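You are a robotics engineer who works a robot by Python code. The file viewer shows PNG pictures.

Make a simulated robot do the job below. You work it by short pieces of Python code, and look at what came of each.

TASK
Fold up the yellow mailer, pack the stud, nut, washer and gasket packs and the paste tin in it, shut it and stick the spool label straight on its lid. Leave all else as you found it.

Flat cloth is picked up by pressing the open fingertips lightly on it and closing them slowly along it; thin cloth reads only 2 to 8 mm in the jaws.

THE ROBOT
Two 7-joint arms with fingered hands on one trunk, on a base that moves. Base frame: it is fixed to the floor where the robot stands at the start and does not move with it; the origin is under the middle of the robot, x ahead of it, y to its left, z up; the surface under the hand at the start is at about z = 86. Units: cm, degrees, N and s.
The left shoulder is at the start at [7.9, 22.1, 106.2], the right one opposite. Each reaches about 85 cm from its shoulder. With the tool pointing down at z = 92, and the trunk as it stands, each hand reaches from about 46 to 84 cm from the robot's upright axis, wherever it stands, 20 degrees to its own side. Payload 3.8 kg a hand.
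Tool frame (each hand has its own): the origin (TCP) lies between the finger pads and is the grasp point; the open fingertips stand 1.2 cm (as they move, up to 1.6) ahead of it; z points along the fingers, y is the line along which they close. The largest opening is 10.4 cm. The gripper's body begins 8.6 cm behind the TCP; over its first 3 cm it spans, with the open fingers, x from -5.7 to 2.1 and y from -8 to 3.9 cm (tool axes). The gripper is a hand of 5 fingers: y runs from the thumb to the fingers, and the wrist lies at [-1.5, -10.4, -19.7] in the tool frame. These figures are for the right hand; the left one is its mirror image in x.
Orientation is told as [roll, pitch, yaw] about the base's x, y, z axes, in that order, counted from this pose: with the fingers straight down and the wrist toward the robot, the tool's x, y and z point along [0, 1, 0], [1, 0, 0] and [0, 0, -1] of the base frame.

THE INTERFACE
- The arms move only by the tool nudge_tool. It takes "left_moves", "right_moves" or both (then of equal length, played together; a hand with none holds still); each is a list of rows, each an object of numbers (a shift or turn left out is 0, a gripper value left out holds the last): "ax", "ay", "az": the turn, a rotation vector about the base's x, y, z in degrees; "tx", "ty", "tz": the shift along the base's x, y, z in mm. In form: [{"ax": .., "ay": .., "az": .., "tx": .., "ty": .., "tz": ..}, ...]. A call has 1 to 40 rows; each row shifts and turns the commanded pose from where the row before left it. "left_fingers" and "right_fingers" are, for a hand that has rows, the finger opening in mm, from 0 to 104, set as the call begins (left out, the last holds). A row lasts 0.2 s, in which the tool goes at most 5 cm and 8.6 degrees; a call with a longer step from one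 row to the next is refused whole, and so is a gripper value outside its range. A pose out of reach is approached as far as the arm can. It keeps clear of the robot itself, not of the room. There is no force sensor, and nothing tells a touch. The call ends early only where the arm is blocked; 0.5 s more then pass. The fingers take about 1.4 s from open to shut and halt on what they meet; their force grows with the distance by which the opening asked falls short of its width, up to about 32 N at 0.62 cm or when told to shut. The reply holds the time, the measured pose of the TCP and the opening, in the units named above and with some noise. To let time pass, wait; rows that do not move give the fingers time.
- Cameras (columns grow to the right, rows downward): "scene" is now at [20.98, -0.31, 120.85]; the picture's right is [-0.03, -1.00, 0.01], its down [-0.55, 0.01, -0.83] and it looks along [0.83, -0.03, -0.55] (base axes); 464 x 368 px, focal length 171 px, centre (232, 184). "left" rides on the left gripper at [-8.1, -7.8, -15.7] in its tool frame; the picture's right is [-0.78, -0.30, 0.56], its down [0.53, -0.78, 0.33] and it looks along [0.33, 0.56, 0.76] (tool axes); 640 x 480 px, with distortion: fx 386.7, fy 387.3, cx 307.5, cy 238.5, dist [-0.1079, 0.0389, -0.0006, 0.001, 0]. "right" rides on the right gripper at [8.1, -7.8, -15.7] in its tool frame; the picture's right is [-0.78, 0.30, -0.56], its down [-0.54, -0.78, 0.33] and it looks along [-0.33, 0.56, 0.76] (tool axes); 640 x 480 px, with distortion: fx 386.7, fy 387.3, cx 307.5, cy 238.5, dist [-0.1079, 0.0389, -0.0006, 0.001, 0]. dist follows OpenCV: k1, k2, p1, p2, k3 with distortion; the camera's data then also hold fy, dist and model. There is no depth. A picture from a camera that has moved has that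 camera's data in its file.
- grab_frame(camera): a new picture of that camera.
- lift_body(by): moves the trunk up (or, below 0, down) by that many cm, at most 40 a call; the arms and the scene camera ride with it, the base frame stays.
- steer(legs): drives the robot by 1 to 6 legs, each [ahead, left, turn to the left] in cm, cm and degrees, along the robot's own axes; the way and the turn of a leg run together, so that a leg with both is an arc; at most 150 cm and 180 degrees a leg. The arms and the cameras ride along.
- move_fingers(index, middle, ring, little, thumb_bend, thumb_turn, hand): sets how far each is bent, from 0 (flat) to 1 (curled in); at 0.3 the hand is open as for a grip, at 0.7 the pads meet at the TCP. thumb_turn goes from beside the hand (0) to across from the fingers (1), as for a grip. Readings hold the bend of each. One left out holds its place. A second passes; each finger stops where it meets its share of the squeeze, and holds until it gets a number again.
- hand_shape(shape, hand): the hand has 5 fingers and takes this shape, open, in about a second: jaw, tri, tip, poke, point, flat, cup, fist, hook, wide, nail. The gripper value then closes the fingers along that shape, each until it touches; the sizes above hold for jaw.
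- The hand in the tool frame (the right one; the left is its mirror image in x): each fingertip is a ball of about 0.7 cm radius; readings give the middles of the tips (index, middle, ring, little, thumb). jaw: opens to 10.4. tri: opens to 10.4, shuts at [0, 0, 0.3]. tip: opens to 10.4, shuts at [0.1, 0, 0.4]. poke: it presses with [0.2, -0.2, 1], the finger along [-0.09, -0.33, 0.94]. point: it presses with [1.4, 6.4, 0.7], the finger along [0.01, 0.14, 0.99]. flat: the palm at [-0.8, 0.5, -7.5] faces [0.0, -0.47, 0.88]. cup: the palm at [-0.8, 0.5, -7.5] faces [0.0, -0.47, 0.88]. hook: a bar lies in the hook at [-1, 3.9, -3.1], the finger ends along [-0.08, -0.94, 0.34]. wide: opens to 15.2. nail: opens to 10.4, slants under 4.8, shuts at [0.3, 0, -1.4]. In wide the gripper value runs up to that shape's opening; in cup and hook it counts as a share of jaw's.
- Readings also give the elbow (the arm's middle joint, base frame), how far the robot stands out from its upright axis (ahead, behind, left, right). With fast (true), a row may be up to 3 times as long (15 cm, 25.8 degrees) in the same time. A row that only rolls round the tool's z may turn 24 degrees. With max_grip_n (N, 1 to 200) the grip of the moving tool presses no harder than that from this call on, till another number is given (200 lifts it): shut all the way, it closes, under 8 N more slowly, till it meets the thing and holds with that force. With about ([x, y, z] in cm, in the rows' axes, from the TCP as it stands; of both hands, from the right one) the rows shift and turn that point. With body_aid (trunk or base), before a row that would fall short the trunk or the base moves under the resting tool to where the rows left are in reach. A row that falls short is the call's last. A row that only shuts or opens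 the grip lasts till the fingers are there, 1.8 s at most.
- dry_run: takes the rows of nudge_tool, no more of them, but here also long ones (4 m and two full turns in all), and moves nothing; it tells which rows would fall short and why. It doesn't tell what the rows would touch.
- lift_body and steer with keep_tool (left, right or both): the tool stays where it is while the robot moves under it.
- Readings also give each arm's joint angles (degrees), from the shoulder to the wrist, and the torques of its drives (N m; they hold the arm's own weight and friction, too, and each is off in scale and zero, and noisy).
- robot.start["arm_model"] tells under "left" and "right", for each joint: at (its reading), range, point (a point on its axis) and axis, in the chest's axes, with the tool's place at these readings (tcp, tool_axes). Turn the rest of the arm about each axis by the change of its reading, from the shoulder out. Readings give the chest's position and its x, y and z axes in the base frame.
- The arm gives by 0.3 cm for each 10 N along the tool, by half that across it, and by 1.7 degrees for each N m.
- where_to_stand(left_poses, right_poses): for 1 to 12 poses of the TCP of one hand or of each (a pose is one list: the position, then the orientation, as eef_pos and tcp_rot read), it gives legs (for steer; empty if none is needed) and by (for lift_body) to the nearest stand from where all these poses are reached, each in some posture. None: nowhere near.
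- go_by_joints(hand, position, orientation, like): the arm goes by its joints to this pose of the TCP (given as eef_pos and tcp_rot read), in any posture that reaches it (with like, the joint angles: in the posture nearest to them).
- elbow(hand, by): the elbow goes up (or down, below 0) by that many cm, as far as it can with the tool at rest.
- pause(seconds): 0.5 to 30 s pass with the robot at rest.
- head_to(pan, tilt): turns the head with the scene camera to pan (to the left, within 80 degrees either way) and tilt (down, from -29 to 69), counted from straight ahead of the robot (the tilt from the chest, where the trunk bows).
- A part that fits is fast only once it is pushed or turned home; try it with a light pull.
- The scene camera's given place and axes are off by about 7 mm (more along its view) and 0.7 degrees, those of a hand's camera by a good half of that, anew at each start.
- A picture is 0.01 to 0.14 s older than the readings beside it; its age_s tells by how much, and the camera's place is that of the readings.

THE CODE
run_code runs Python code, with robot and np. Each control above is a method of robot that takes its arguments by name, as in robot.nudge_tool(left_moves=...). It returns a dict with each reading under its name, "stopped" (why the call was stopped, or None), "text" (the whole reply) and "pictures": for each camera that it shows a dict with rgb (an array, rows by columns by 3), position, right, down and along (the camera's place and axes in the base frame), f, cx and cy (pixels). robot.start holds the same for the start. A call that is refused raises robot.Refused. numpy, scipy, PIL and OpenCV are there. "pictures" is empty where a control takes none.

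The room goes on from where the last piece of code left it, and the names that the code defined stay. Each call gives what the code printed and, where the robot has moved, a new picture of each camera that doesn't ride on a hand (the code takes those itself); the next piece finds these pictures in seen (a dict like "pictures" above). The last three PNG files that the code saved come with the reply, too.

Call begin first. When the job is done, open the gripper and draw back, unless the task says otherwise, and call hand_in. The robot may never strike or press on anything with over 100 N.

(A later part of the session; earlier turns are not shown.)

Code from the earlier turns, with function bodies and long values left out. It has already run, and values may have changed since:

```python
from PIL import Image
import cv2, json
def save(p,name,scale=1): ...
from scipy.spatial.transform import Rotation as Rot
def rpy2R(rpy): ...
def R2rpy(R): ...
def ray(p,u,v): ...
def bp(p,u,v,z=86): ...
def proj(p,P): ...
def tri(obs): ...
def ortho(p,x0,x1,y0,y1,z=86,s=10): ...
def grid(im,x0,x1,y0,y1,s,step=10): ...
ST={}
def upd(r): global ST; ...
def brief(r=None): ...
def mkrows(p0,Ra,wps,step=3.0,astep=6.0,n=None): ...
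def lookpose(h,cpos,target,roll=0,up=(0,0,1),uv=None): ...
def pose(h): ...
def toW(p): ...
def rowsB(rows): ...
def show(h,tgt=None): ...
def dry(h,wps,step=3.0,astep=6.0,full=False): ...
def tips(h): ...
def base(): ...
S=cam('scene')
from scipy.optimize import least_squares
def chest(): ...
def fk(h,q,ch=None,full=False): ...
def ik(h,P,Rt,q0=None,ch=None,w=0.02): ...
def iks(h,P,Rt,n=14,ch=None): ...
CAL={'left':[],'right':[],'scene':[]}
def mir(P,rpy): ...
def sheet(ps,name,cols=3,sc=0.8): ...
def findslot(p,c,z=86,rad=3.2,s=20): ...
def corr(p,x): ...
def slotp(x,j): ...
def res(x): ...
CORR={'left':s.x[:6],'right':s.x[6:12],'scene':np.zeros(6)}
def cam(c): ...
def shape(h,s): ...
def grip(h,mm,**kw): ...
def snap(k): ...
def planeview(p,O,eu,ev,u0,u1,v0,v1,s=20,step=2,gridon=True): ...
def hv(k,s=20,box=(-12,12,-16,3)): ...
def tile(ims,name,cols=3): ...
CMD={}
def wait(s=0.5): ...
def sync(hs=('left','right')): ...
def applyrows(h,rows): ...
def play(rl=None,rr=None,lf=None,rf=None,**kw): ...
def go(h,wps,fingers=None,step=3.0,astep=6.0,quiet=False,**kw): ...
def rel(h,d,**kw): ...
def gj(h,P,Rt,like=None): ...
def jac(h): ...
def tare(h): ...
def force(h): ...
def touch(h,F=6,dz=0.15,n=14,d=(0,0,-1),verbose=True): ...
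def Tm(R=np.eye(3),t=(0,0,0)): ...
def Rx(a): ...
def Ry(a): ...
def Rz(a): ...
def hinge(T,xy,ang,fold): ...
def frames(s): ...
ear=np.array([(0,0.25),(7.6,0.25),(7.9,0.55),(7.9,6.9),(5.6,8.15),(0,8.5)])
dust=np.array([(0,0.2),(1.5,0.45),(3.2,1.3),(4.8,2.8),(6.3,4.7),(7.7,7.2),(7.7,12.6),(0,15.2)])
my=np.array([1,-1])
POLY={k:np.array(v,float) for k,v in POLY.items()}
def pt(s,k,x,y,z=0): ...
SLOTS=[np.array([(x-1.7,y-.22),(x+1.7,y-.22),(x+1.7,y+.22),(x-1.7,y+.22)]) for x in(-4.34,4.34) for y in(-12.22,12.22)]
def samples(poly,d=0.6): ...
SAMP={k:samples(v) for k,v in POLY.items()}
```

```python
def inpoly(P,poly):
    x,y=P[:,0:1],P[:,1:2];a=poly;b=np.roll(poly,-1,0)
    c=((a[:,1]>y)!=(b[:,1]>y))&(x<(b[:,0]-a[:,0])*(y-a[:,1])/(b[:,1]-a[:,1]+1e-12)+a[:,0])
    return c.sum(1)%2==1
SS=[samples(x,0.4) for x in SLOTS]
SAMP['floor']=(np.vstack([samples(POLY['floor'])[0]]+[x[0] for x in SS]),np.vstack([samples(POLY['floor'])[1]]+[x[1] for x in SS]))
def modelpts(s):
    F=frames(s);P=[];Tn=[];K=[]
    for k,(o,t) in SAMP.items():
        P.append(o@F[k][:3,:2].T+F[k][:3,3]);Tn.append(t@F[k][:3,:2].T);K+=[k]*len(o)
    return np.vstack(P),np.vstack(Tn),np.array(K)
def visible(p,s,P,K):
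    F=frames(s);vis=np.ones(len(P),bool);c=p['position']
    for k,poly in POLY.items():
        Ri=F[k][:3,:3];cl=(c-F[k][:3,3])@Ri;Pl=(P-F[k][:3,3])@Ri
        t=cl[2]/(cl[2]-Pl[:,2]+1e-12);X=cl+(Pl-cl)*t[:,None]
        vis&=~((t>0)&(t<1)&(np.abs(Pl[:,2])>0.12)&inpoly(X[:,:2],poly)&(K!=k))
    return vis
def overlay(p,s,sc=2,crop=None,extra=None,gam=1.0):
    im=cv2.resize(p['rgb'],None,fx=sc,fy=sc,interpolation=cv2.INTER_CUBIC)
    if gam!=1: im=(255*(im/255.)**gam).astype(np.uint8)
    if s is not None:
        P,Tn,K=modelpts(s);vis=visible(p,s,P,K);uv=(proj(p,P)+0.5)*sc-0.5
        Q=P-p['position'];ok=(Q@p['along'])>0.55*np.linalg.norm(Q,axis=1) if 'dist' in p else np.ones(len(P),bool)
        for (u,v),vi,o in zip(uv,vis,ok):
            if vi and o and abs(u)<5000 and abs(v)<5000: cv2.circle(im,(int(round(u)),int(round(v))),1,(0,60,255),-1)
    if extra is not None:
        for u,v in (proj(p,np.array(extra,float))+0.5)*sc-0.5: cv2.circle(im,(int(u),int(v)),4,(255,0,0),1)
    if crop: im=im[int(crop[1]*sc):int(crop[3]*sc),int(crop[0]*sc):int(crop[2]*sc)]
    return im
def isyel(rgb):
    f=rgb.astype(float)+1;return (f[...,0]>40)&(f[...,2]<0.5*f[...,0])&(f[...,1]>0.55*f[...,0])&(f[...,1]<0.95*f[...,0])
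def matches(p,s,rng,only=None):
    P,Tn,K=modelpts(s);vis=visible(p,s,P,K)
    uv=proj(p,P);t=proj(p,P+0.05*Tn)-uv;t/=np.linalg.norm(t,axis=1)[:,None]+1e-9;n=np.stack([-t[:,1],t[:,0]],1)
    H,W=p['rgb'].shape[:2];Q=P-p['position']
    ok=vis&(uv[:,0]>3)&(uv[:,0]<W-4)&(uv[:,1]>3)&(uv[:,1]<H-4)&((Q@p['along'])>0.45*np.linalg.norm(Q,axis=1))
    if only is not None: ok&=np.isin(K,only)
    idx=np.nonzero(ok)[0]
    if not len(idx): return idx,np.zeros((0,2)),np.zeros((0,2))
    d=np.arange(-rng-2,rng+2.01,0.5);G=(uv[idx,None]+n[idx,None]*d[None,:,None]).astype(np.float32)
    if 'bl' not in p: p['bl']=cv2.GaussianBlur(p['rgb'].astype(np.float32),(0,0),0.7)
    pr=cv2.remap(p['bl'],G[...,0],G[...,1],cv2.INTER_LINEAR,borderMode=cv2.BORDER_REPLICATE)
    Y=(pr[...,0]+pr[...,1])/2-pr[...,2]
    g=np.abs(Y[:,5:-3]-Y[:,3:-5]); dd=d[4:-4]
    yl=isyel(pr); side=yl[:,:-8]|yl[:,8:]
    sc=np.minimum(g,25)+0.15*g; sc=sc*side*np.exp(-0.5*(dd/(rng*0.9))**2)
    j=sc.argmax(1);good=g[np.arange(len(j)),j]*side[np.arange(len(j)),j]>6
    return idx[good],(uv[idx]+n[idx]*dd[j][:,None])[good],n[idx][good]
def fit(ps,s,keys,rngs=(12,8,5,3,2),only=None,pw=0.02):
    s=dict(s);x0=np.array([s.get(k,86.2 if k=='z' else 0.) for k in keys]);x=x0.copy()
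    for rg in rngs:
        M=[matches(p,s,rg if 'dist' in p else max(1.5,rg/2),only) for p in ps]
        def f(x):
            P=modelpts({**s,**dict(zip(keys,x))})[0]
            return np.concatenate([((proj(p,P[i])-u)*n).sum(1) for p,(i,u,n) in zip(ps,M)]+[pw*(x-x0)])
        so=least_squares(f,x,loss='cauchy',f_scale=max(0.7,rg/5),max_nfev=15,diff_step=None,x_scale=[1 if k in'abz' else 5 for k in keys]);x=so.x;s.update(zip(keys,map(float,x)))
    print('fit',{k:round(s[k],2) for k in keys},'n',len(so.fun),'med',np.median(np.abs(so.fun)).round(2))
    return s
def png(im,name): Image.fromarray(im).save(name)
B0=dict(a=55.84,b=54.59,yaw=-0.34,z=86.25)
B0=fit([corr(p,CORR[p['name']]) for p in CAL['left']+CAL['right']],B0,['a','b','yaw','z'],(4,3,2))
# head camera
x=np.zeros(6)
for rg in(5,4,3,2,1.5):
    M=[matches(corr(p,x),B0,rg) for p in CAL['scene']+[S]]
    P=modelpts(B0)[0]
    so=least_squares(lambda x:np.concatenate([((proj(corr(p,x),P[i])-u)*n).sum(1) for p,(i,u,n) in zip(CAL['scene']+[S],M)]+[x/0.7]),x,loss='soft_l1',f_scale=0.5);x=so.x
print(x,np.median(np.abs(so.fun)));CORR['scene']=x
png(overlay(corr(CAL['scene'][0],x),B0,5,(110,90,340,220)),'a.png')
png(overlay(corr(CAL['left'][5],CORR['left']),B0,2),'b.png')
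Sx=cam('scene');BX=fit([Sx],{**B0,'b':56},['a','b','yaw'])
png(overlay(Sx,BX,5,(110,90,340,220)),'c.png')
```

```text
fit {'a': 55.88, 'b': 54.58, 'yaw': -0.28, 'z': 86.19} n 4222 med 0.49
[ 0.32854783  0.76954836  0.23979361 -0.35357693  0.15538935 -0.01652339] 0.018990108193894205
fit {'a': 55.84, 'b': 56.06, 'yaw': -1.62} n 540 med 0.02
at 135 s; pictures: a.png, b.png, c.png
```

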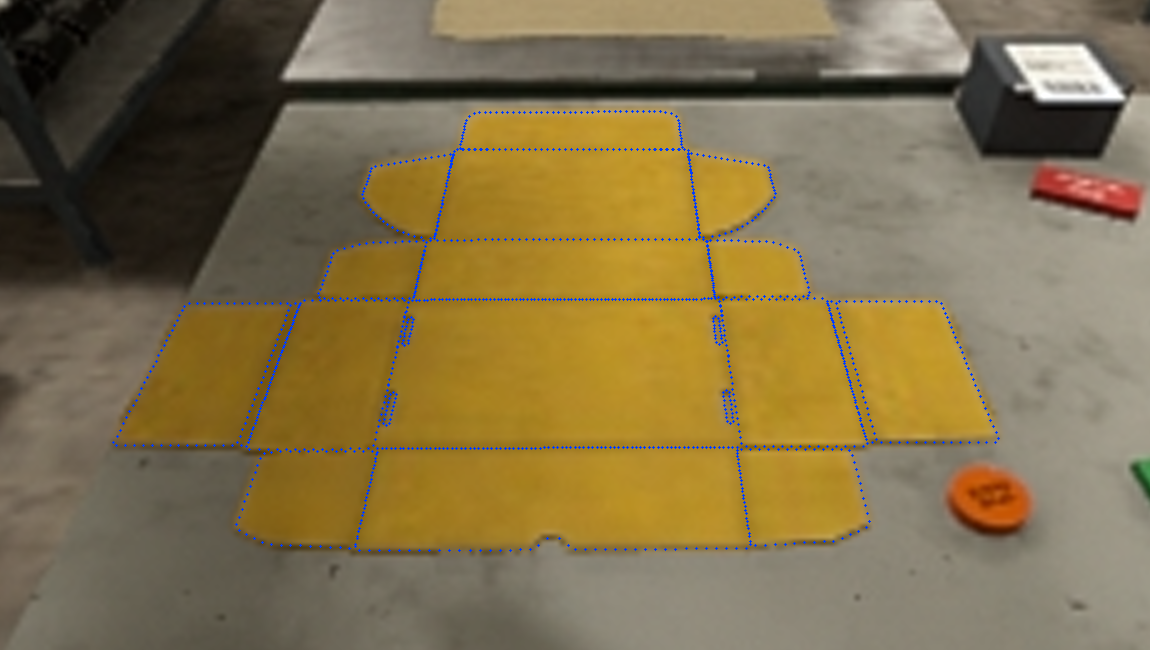

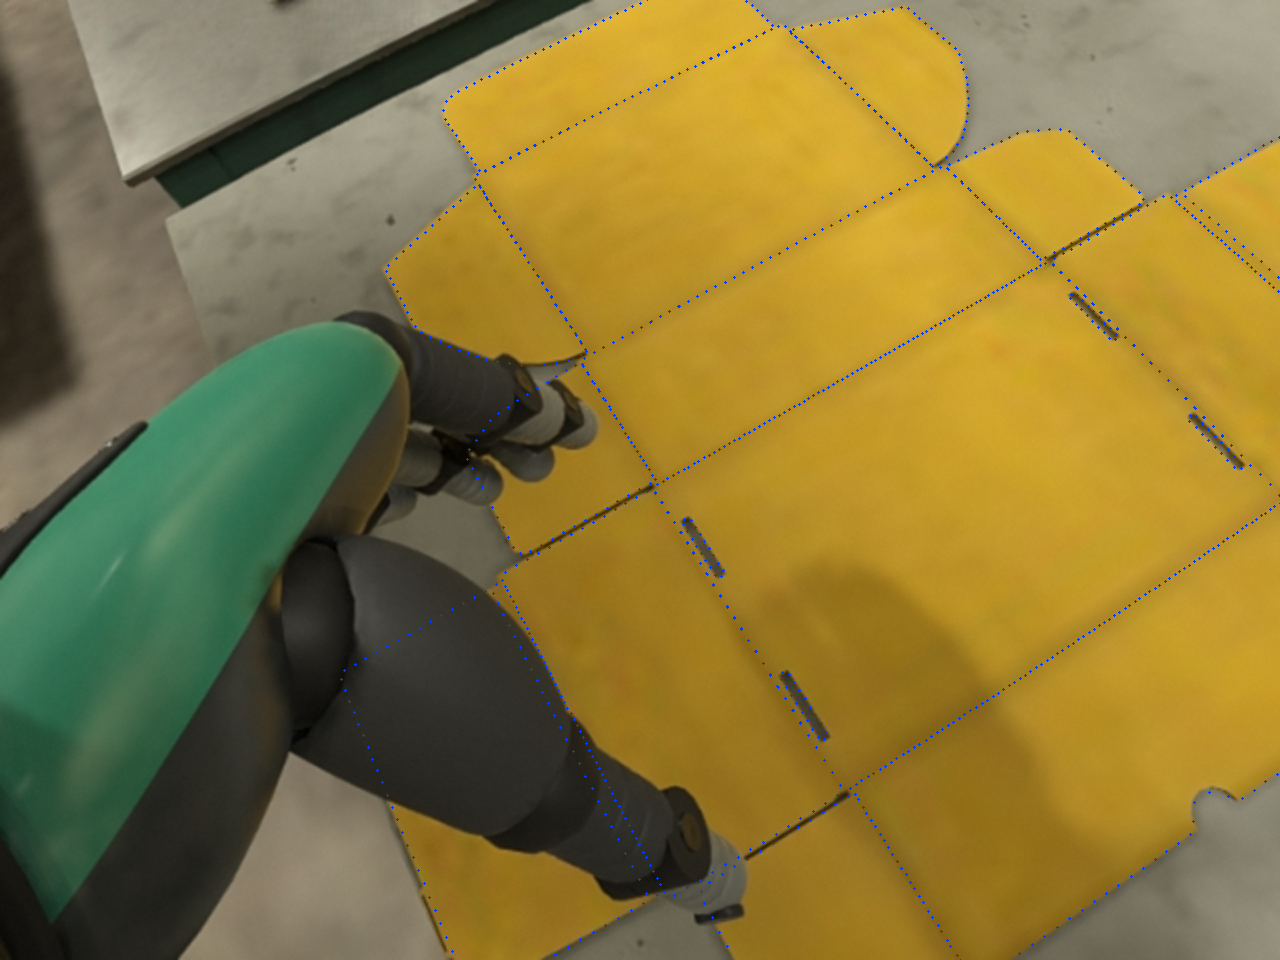

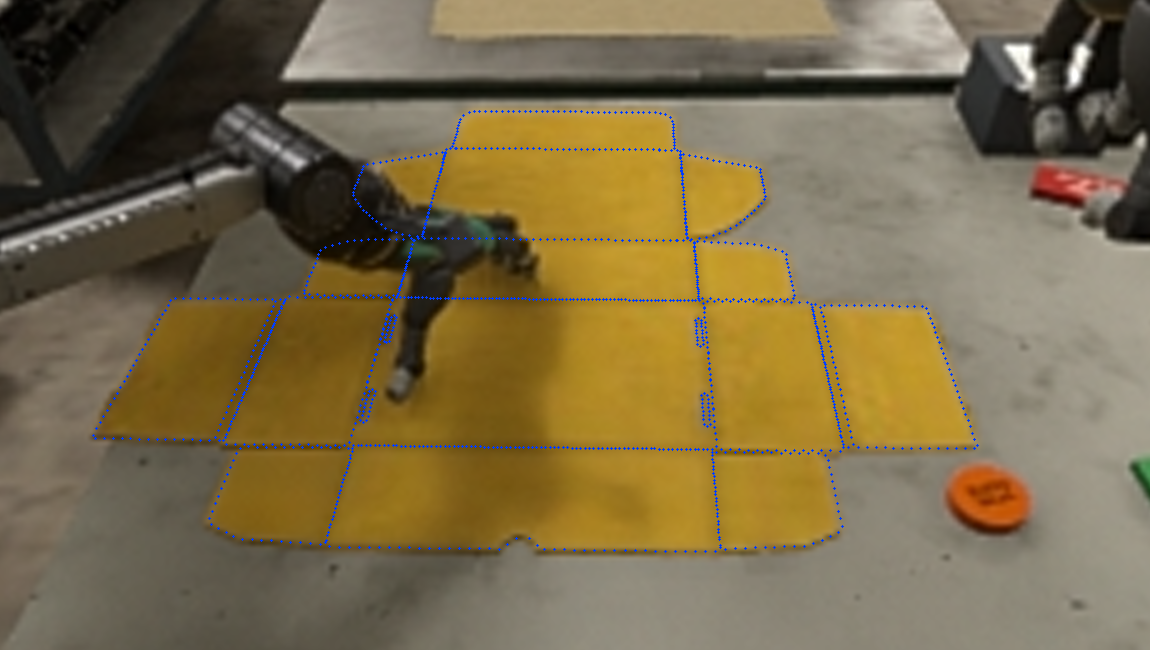

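```python
def matches(p,s,rng,only=None):
    P,Tn,K=modelpts(s);vis=visible(p,s,P,K)
    uv=proj(p,P);t=proj(p,P+0.05*Tn)-uv;t/=np.linalg.norm(t,axis=1)[:,None]+1e-9;n=np.stack([-t[:,1],t[:,0]],1)
    H,W=p['rgb'].shape[:2];Q=P-p['position']
    ok=vis&(uv[:,0]>3)&(uv[:,0]<W-4)&(uv[:,1]>3)&(uv[:,1]<H-4)&((Q@p['along'])>0.45*np.linalg.norm(Q,axis=1))
    if only is not None: ok&=np.isin(K,only)
    idx=np.nonzero(ok)[0]
    if not len(idx): return idx,np.zeros((0,2)),np.zeros((0,2))
    d=np.arange(-rng-2,rng+2.01,0.25);G=(uv[idx,None]+n[idx,None]*d[None,:,None]).astype(np.float32)
    if 'bl' not in p: p['bl']=cv2.GaussianBlur(p['rgb'].astype(np.float32),(0,0),0.7)
    pr=cv2.remap(p['bl'],G[...,0],G[...,1],cv2.INTER_CUBIC,borderMode=cv2.BORDER_REPLICATE)
    Y=(pr[...,0]+pr[...,1])/2-pr[...,2]
    g=np.abs(Y[:,10:-6]-Y[:,6:-10]); dd=d[8:-8]
    lm=np.zeros_like(g,bool);lm[:,1:-1]=(g[:,1:-1]>=g[:,2:])&(g[:,1:-1]>=g[:,:-2])
    yl=isyel(pr); side=yl[:,:-16]|yl[:,16:]
    sc=np.sqrt(g)*lm*side*np.exp(-0.5*(dd/(rng*0.9))**2)
    j=sc.argmax(1);ii=np.arange(len(j));good=(g*side*lm)[ii,j]>6
    return idx[good],(uv[idx]+n[idx]*dd[j][:,None])[good],n[idx][good]
B0=fit([corr(p,CORR[p['name']]) for p in CAL['left']+CAL['right']],B0,['a','b','yaw','z'],(4,3,2))
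x=np.zeros(6);P=modelpts(B0)[0]
for rg in(5,4,3,2,1.5):
    M=[matches(corr(p,x),B0,rg) for p in CAL['scene']+[S]]
    so=least_squares(lambda x:np.concatenate([((proj(corr(p,x),P[i])-u)*n).sum(1) for p,(i,u,n) in zip(CAL['scene']+[S],M)]+[x/0.4]),x,loss='soft_l1',f_scale=0.5);x=so.x
print(x,np.median(np.abs(so.fun)));CORR['scene']=x
BX=fit([cam('scene')],BX,['a','b','yaw'])
for i in range(2): rel('left',(0,0,-0.25),quiet=True); print(force('left').round(1),tips('left')[:,2].round(2))
rel('left',(0,4,0),step=0.4); print(force('left').round(1),tips('left')[:,2].round(2))
Sx=cam('scene');BX=fit([Sx],{**BX,'b':BX['b']+2},['a','b','yaw'],(16,12,8,5,3))
png(overlay(Sx,BX,5,(100,90,340,220)),'c.png')
```

```text
fit {'a': 55.87, 'b': 54.59, 'yaw': -0.26, 'z': 86.22} n 3540 med 0.49
[ 0.73822382  0.74452675  0.31222617 -0.41589423 -0.13658085  0.06653079] 0.24462163100182377
fit {'a': 55.73, 'b': 56.1, 'yaw': -1.78} n 515 med 0.25
[ 0.2 -2.8  8. ] [86.94 86.93 87.21 89.31 86.83]
[ 0.9 -3.5  8.8] [86.95 86.94 87.23 89.33 86.79]
left [60.02 65.96 85.35] [  0.2  -1.3 -30.2] err [ 0.02 -0.04  0.65] open 15.18 q [ 79  36 -84  69  75 -43   5]
[ 0.3 -4.5  8.4] [86.93 86.79 87.22 89.32 86.71]
fit {'a': 55.61, 'b': 56.96, 'yaw': -3.02} n 562 med 0.24
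at 139 s; pictures: scene, c.png
```

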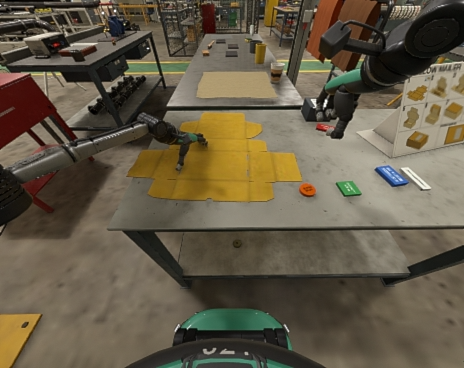

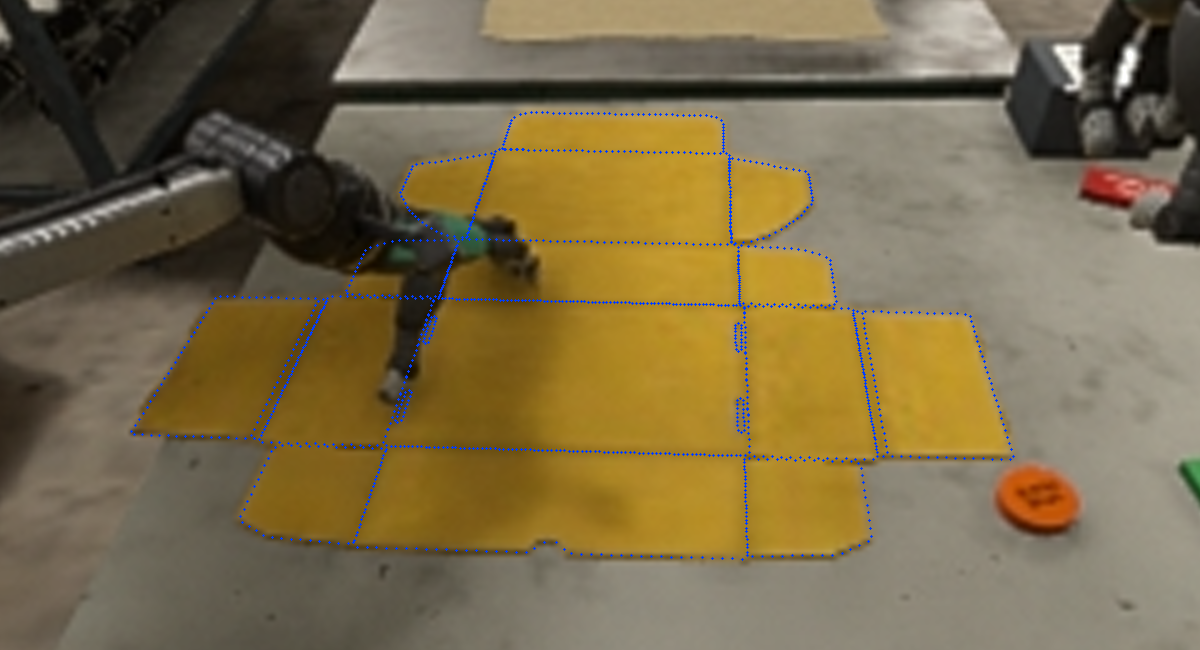

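```python
def fing(h,**k): return upd(robot.move_fingers(hand=h,**k))
Rr=rpy2R([0,0,BX['yaw']])
E=pt(BX,'F',8.7,7.0);print(E)
go('right',((38,46,95),Rr))
fing('right',index=0.95); print(ST['right_fingertips'],ST['right_bend'])
th=np.array(ST['right_fingertips'][4])
tgt=E+[-1.6,0,0];tgt[2]=86.1+0.8+1.0
go('right',(tgt-Rr@th,Rr),step=1.5); print(tips('right')[4])
save(cam('right'),'r.png',2)
```

```text
[38.26307088 50.86883884 86.19030165]
right [38.2  45.89 95.12] [-0.1  0.2 -2.9] err [ 0.2  -0.11  0.12] open 4.53 q [ 91  40 -90 125  48 -88  88]
[[0.45, -0.45, -3.51], [-0.9, -0.35, -4.81], [-2.49, -0.76, -5.54], [-3.71, -0.8, -6.14], [0.14, -3.06, -1.46]] [0.87, 0.93, 0.95, 0.96, 0.4, 1.0]
right [40.08 50.6  86.61] [-0.1  0.2 -2.9] err [0.37 0.03 0.17] open 2.46 q [ 83  30 -96 114  37 -83  92]
[37.03452163 50.89467303 88.08042593]
at 145 s; pictures: scene, r.png
```

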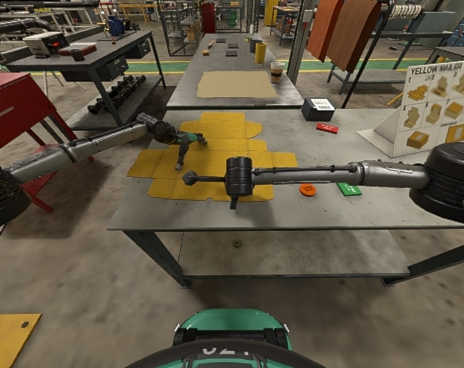

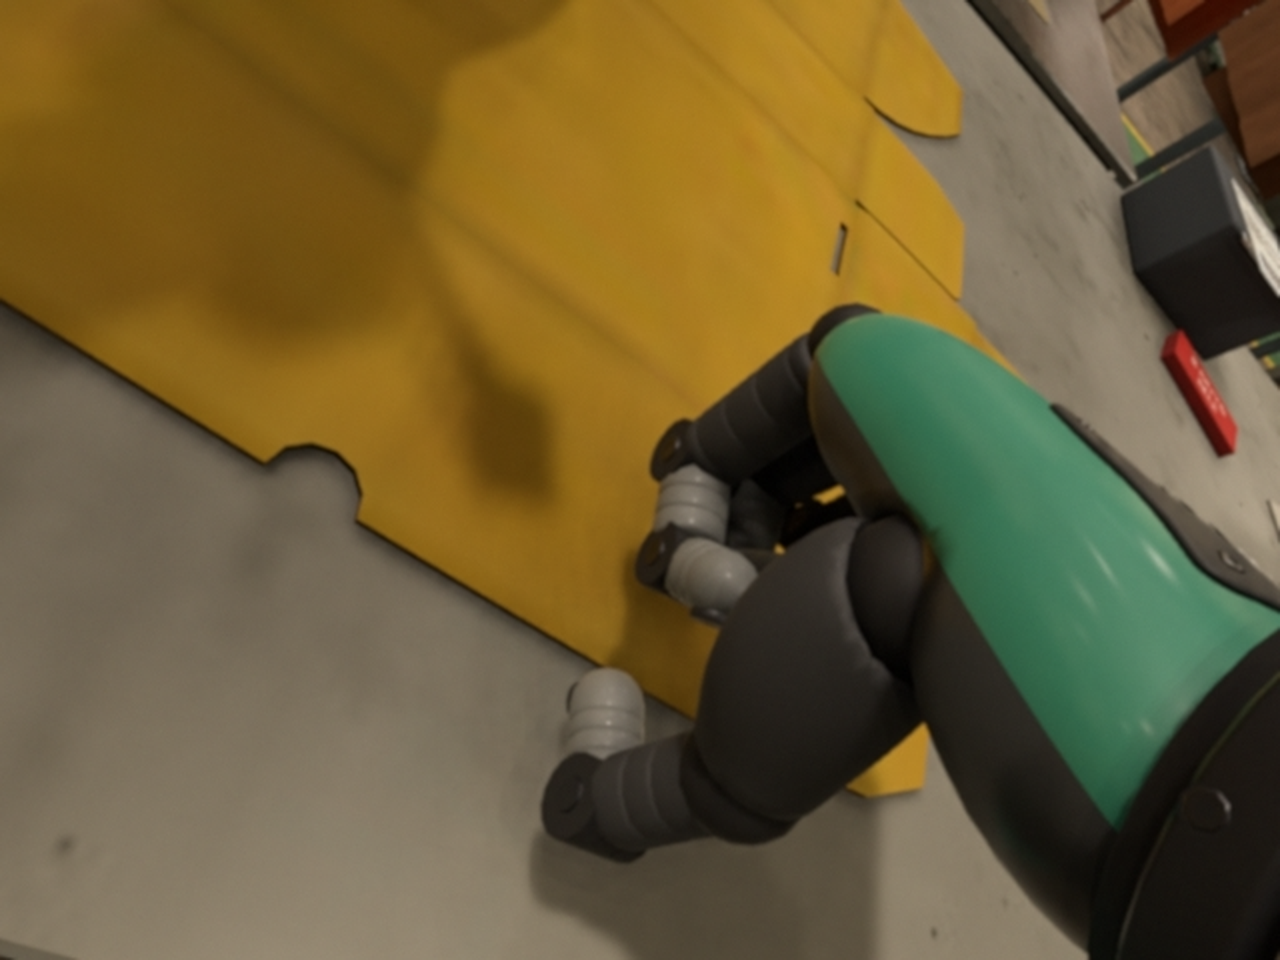

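```python
rel('right',(-0.3,0,-0.7),quiet=True)
touch('right',2.5,0.15,8)
ims=[cam('right')]
for i in range(6):
    rel('right',(0.3,0,0),quiet=True); print(tips('right')[4].round(2),force('right').round(1),ST['right_fingertips'][4])
    if force('right')[0]<-5: break
ims.append(cam('right'))
tile([overlay(p,None,3,(180,260,420,460)) for p in ims],'r.png',2)
```

```text
[39.41 50.57 85.59] [39.7  50.53 85.8 ] [90.81 90.61 91.35 91.95 87.27] [-0.6 -0.2  1.2]
[39.41 50.57 85.44] [39.48 50.63 85.52] [90.53 90.33 91.07 91.67 86.99] [-0.7  0.1  1.4]
[39.41 50.57 85.29] [39.56 50.7  85.32] [90.33 90.13 90.87 91.47 86.79] [-0.2 -0.3  1.4]
[39.41 50.57 85.14] [39.56 50.71 85.32] [90.33 90.13 90.87 91.47 86.79] [-2.1 -0.1  3.9]
[36.81 50.96 86.94] [-1.3 -0.4  3. ] [0.14, -3.06, -1.46]
[37.14 50.95 86.86] [-1.2 -0.5  2.7] [0.14, -3.06, -1.46]
[37.54 50.85 86.8 ] [-1.1 -0.8  1.7] [0.14, -3.06, -1.46]
[37.72 51.07 86.84] [-1.4 -0.5  2.7] [0.14, -3.06, -1.46]
[38.05 50.98 86.96] [-3.6 -0.3  3.3] [0.14, -3.06, -1.46]
[37.99 50.99 86.78] [-6.7 -1.3  5.3] [0.08, -3.17, -1.38]
at 152 s; pictures: scene, r.png
```

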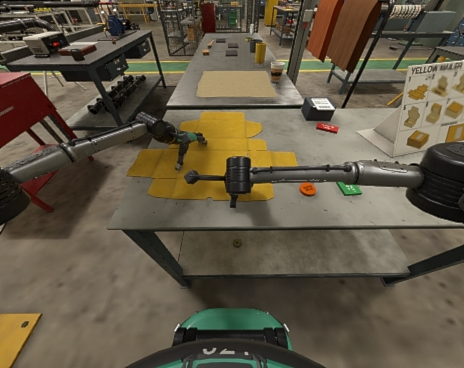

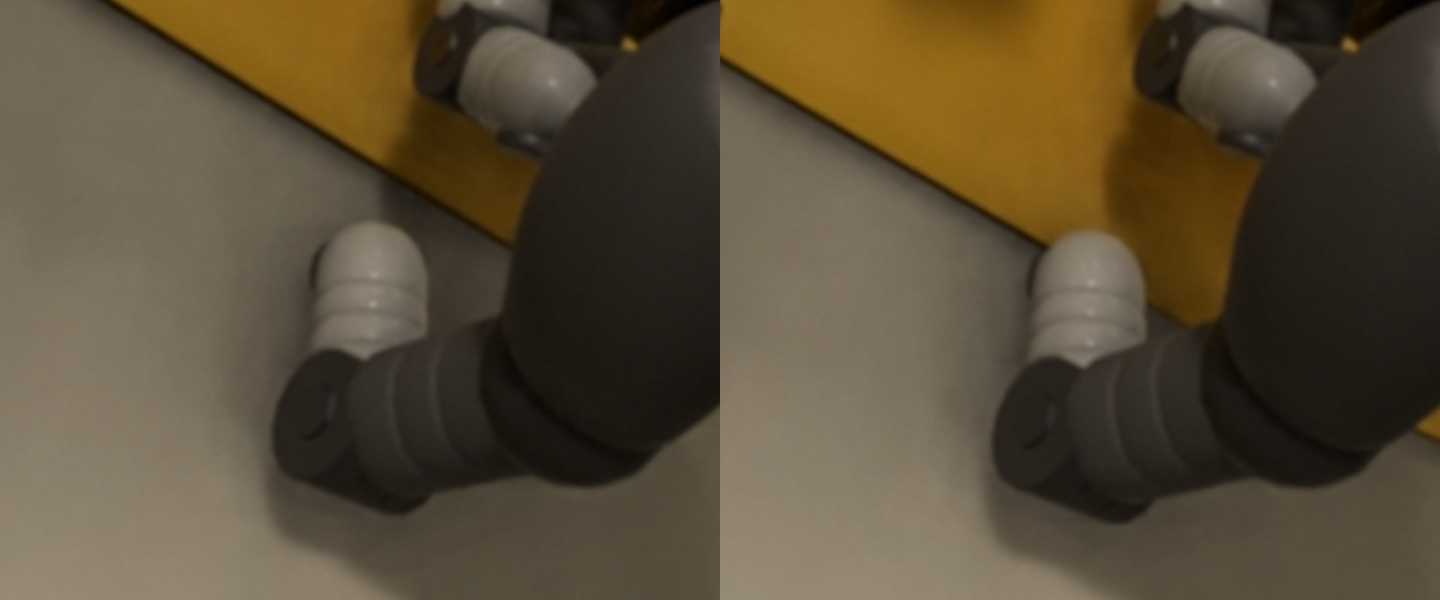

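```python
def arcw(P,Rt,c,axis,ang,rot=None,da=4):
    axis=np.array(axis,float);axis/=np.linalg.norm(axis);n=max(1,int(np.ceil(abs(ang)/da)));rot=ang if rot is None else rot
    return [(np.array(c)+Rot.from_rotvec(axis*ang*i/n,degrees=True).apply(np.array(P)-c),Rot.from_rotvec(axis*rot*i/n,degrees=True).as_matrix()@Rt) for i in range(1,n+1)]
def hax(s,k):
    T=frames(s)[k]; return T[:3,3].copy(),-T[:3,1]
c,ax=hax(BX,'F');print(c,ax)
go('right',arcw(*CMD['right'],c,ax,20,da=2)); print(tips('right')[4].round(2),force('right').round(1))
Rr_=cam('right');png(overlay(Rr_,{**BX,'F':18}),'r.png')
```

```text
[47.32028187 57.40006605 86.19030165] [ 0.05276125  0.99860716 -0.        ]
right [41.28 50.63 87.48] [-0.3 20.  -3.2] err [0.08 0.06 0.31] open 2.47 q [ 85  26 -90  97  63 -82  76]
[38.86 50.87 89.92] [ 0.4  0.1 -1.6]
at 155 s; pictures: scene, r.png
```

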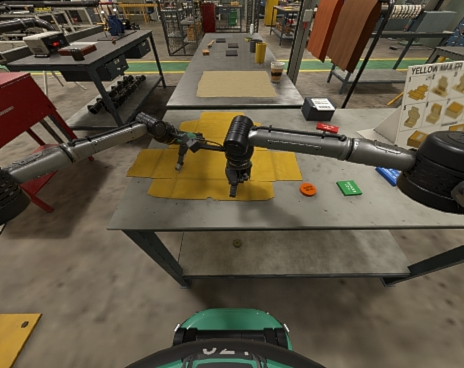

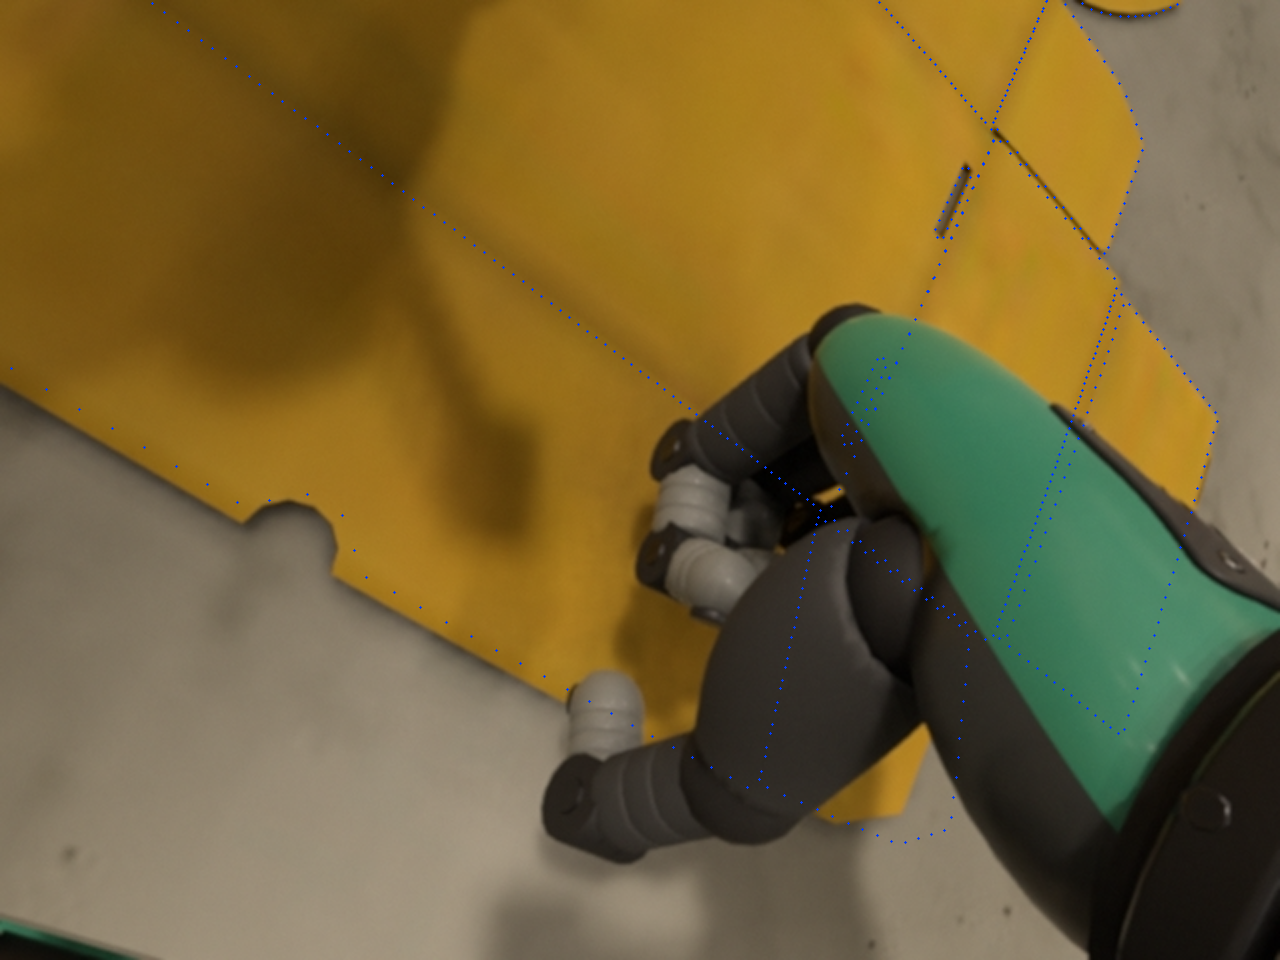

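```python
Sx=cam('scene');Lx=cam('left')
for F0 in(0,8,16): s=fit([Rr_,Sx,Lx],{**BX,'F':F0},['a','b','yaw','F'])
png(overlay(Rr_,s),'r.png');png(overlay(Lx,s),'l.png');png(overlay(Sx,s,5,(100,90,340,220)),'c.png')
```

```text
fit {'a': 55.69, 'b': 57.0, 'yaw': -2.89, 'F': 1.46} n 651 med 0.26
fit {'a': 55.69, 'b': 57.0, 'yaw': -2.9, 'F': 1.45} n 647 med 0.25
fit {'a': 55.68, 'b': 57.0, 'yaw': -2.9, 'F': 1.43} n 652 med 0.25
at 155 s; pictures: r.png, l.png, c.png
```

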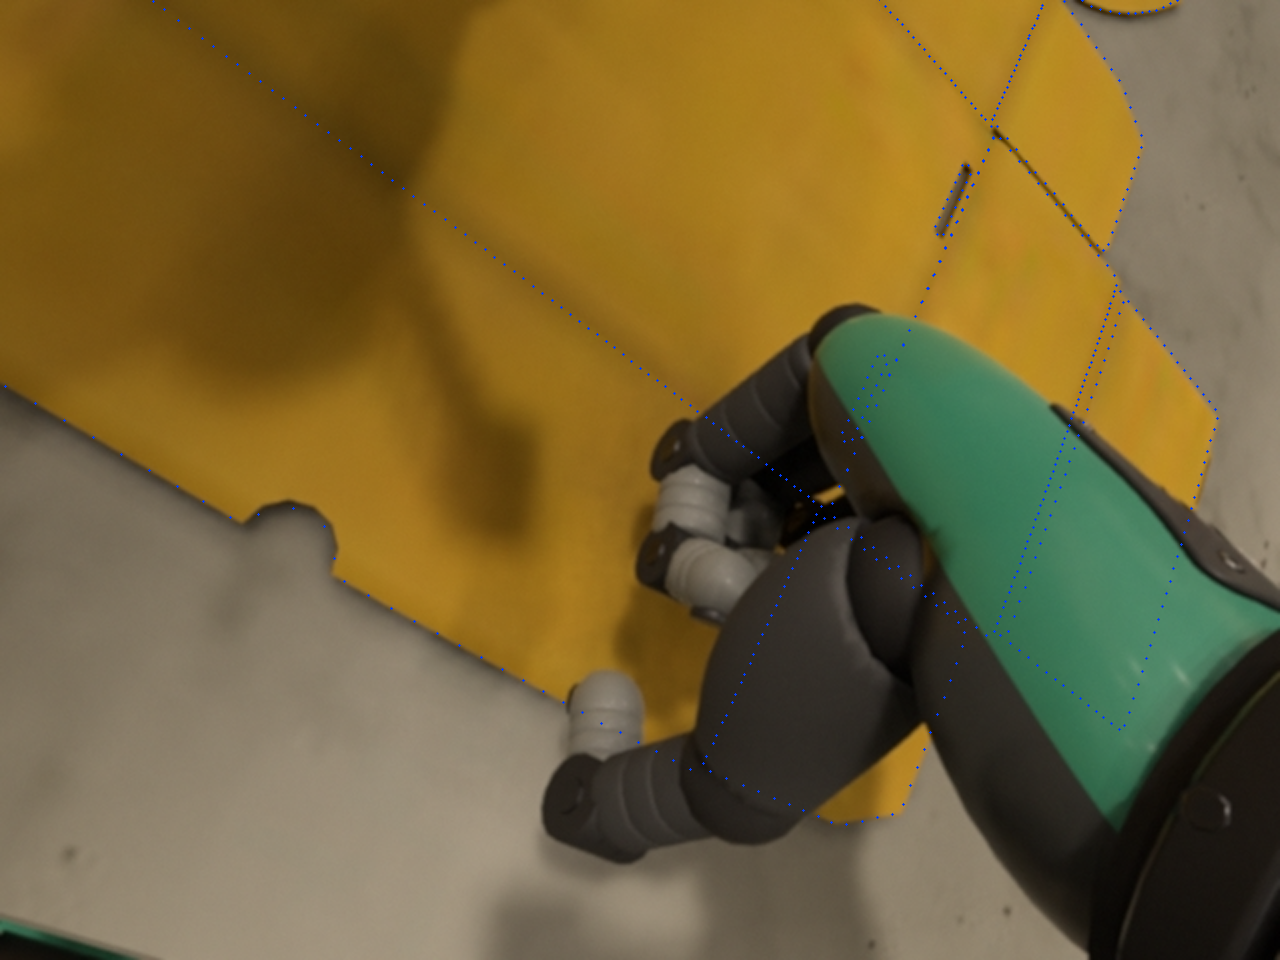

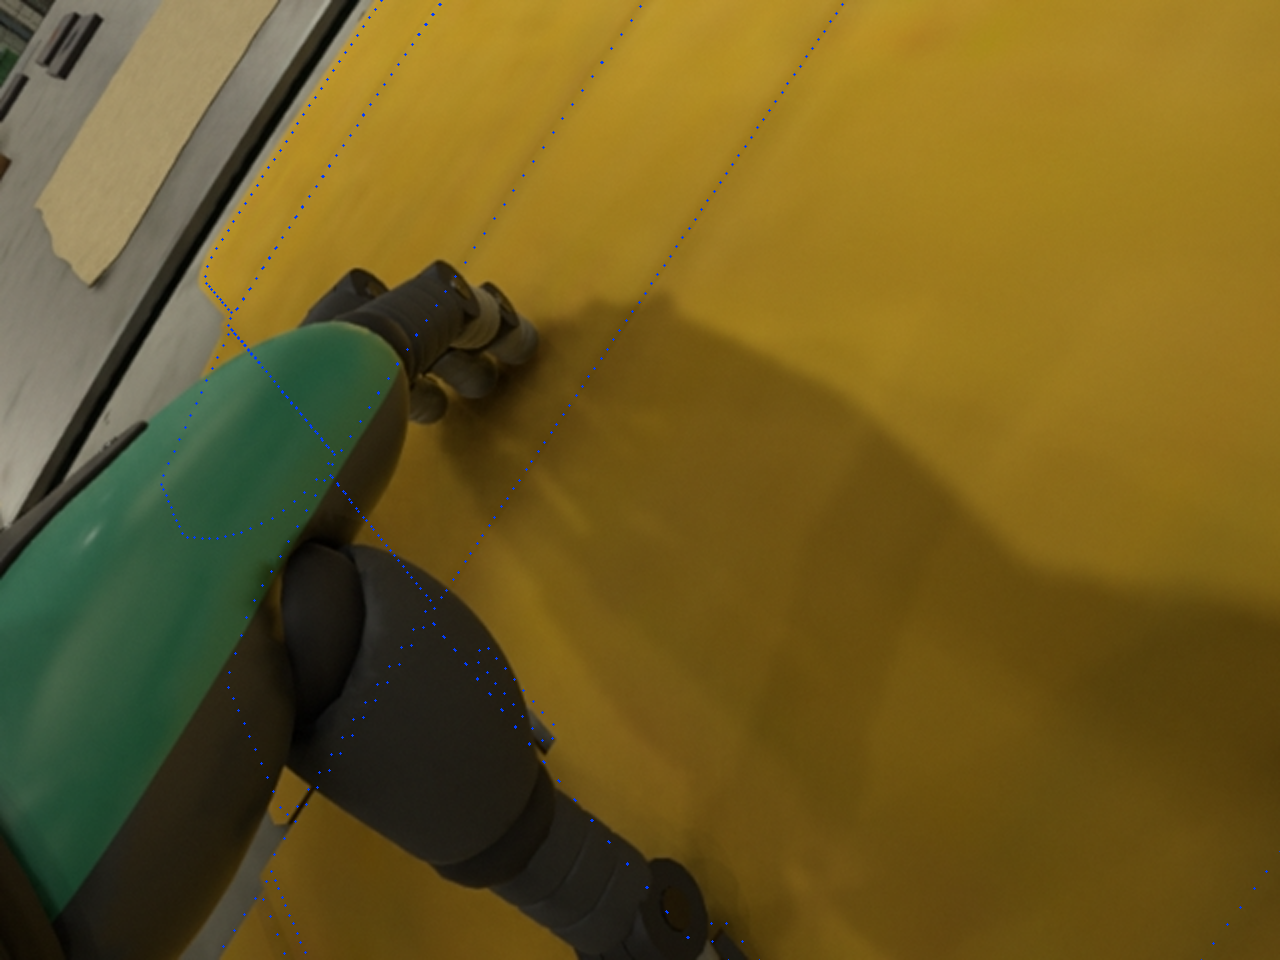

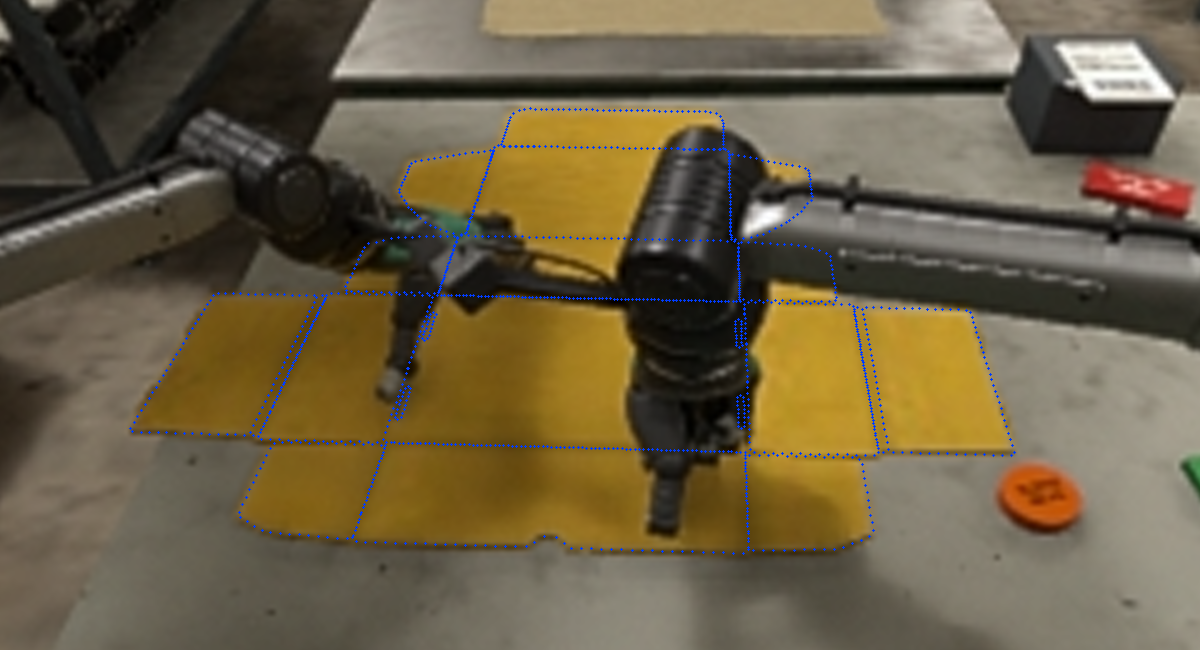

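```python
BX={**s,'F':0}
rel('right',(0,0,6),quiet=True)
rel('left',(0,0,8),quiet=True)
go('left',((50,88,108),rpy2R([0,0,-10])))
Sx=cam('scene');BX=fit([Sx],BX,['a','b','yaw'])
E=pt(BX,'BR',7.9,3.3);print(E)
th=np.array([0.14,-3.06,-1.46])
Rr=rpy2R([0,0,70])
tgt=E+[0,-1.6,0];tgt[2]=88.0
w=[(tgt-Rr@th+[0,0,5],Rr),(tgt-Rr@th,Rr)]
print(dry('right',w+[(tgt-Rr@th+[0,15,-1],Rr)]))
```

```text
left [ 49.78  88.32 108.12] [  0.   -0.1 -10.3] err [-0.22  0.32  0.12] open 15.19 q [ 94  74 -72  96  83 -70  13]
fit {'a': 55.76, 'b': 57.12, 'yaw': -2.74} n 500 med 0.26
[66.42738604 36.28329954 86.19030165]
right hand would fall short: row 12, 13, 14, 15, 17, 19, 20, 21 (row 12: the arm is stretched; short by 2.4 cm and 6.0 degrees; the last pose is in reach with the trunk moved by -20.0 cm; with body_aid the robot looks for a place from which the rows are in reach)
at 159 s; pictures: scene
```

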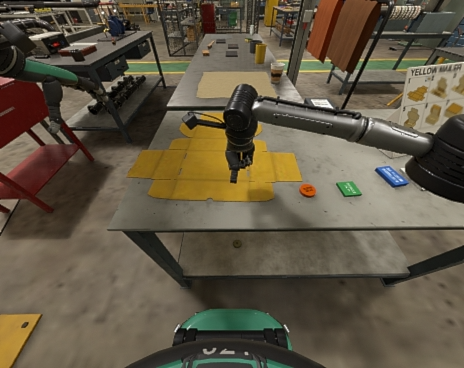

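```python
def steer(*legs,**kw):
    r=upd(robot.steer(legs=[[float(x) for x in l] for l in legs],**kw)); 
    if r['stopped']: print('STOPPED',r['stopped'])
    sync(); print('base',base())
def lift(by,**kw):
    r=upd(robot.lift_body(by=by,**kw))
    if r['stopped']: print('STOPPED',r['stopped'])
    sync(); print('chest',chest()[0].round(1),ST['trunk travel left (down, up)'])
go('right',((46,40,110),rpy2R([0,0,20])))
steer([5,8,0]); lift(-8)
show('left');show('right')
Sx=cam('scene');BX=fit([Sx],BX,['a','b','yaw'])
print(dry('right',w+[(tgt-Rr@th+[0,15,-1],Rr)]))
```

```text
right [ 46.43  40.02 109.88] [-0.1  0.2 20. ] err [ 0.43  0.02 -0.12] open 2.47 q [ 98  48 -72 108  74 -79  39]
base (array([-1.2, 60.1]), -0.6999999999999993)
chest [  2.1  59.9 109.6] [-17.3, 28.3]
left [ 54.85  96.21 100.02] [ -0.1  -0.2 -10.4]  open 15.19 q [ 68  72 -32 102  76 -81  13]
right [ 51.37  47.95 101.94] [ 0.   0.1 19.9]  open 2.47 q [ 82  41 -44 114  62 -97  36]
fit {'a': 55.74, 'b': 57.09, 'yaw': -2.74} n 553 med 0.25
every row is in reach
at 166 s; pictures: scene
```

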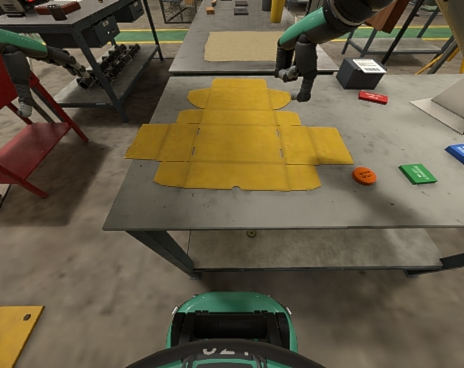

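```python
go('right',w,step=2.5); print(tips('right')[4],ST['right_fingertips'])
rel('right',(0,0,-0.6),quiet=True)
touch('right',2.5,0.15,8)
png(overlay(cam('right'),BX),'r.png')
for i in range(3):
    rel('right',(0,2,0),step=0.7,quiet=True)
    BX=fit([cam('scene'),cam('right')],{**BX,'b':BX['b']+(1 if i==0 else 2)},['a','b','yaw']);print(tips('right')[4].round(2),force('right').round(1))
png(overlay(cam('scene'),BX,4,(80,60,380,230)),'c.png')
```

```text
right [67.57 37.61 86.57] [-0.2  0.  70.2] err [-0.04  0.1   0.03] open 2.47 q [ 85  24 -43  38  82 -84 -66]
[66.41403036 34.72099263 88.02964204] [[0.52, -1.2, -5.01], [-0.9, -0.35, -4.81], [-2.49, -0.76, -5.54], [-3.71, -0.8, -6.14], [0.1, -3.11, -1.46]]
[67.61 37.51 85.79] [67.44 37.51 85.83] [90.84 90.64 91.38 91.98 87.29] [-0.   0.3  0.3]
[67.61 37.51 85.64] [67.41 37.41 85.5 ] [90.51 90.31 91.04 91.65 86.96] [-0.1 -0.1  0.9]
[67.61 37.51 85.49] [67.41 37.55 85.6 ] [90.61 90.41 91.15 91.75 87.06] [0.4 0.4 0. ]
[67.61 37.51 85.34] [67.33 37.5  85.34] [90.35 90.15 90.88 91.49 86.8 ] [-0.2  0.1  0.4]
[67.61 37.51 85.19] [67.35 37.5  85.33] [90.34 90.14 90.88 91.48 86.79] [-0.9 -0.5  2.7]
fit {'a': 55.61, 'b': 57.97, 'yaw': -2.36} n 609 med 0.28
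[66.48 36.6  86.76] [-0.5 -1.7  3.2]
fit {'a': 55.41, 'b': 59.87, 'yaw': -1.76} n 634 med 0.29
[66.47 38.58 86.98] [ 0.  -1.1  3.5]
fit {'a': 55.21, 'b': 61.68, 'yaw': -1.22} n 604 med 0.28
[66.31 40.54 86.85] [-0.7 -2.7  5.5]
at 176 s; pictures: scene, r.png, c.png
```

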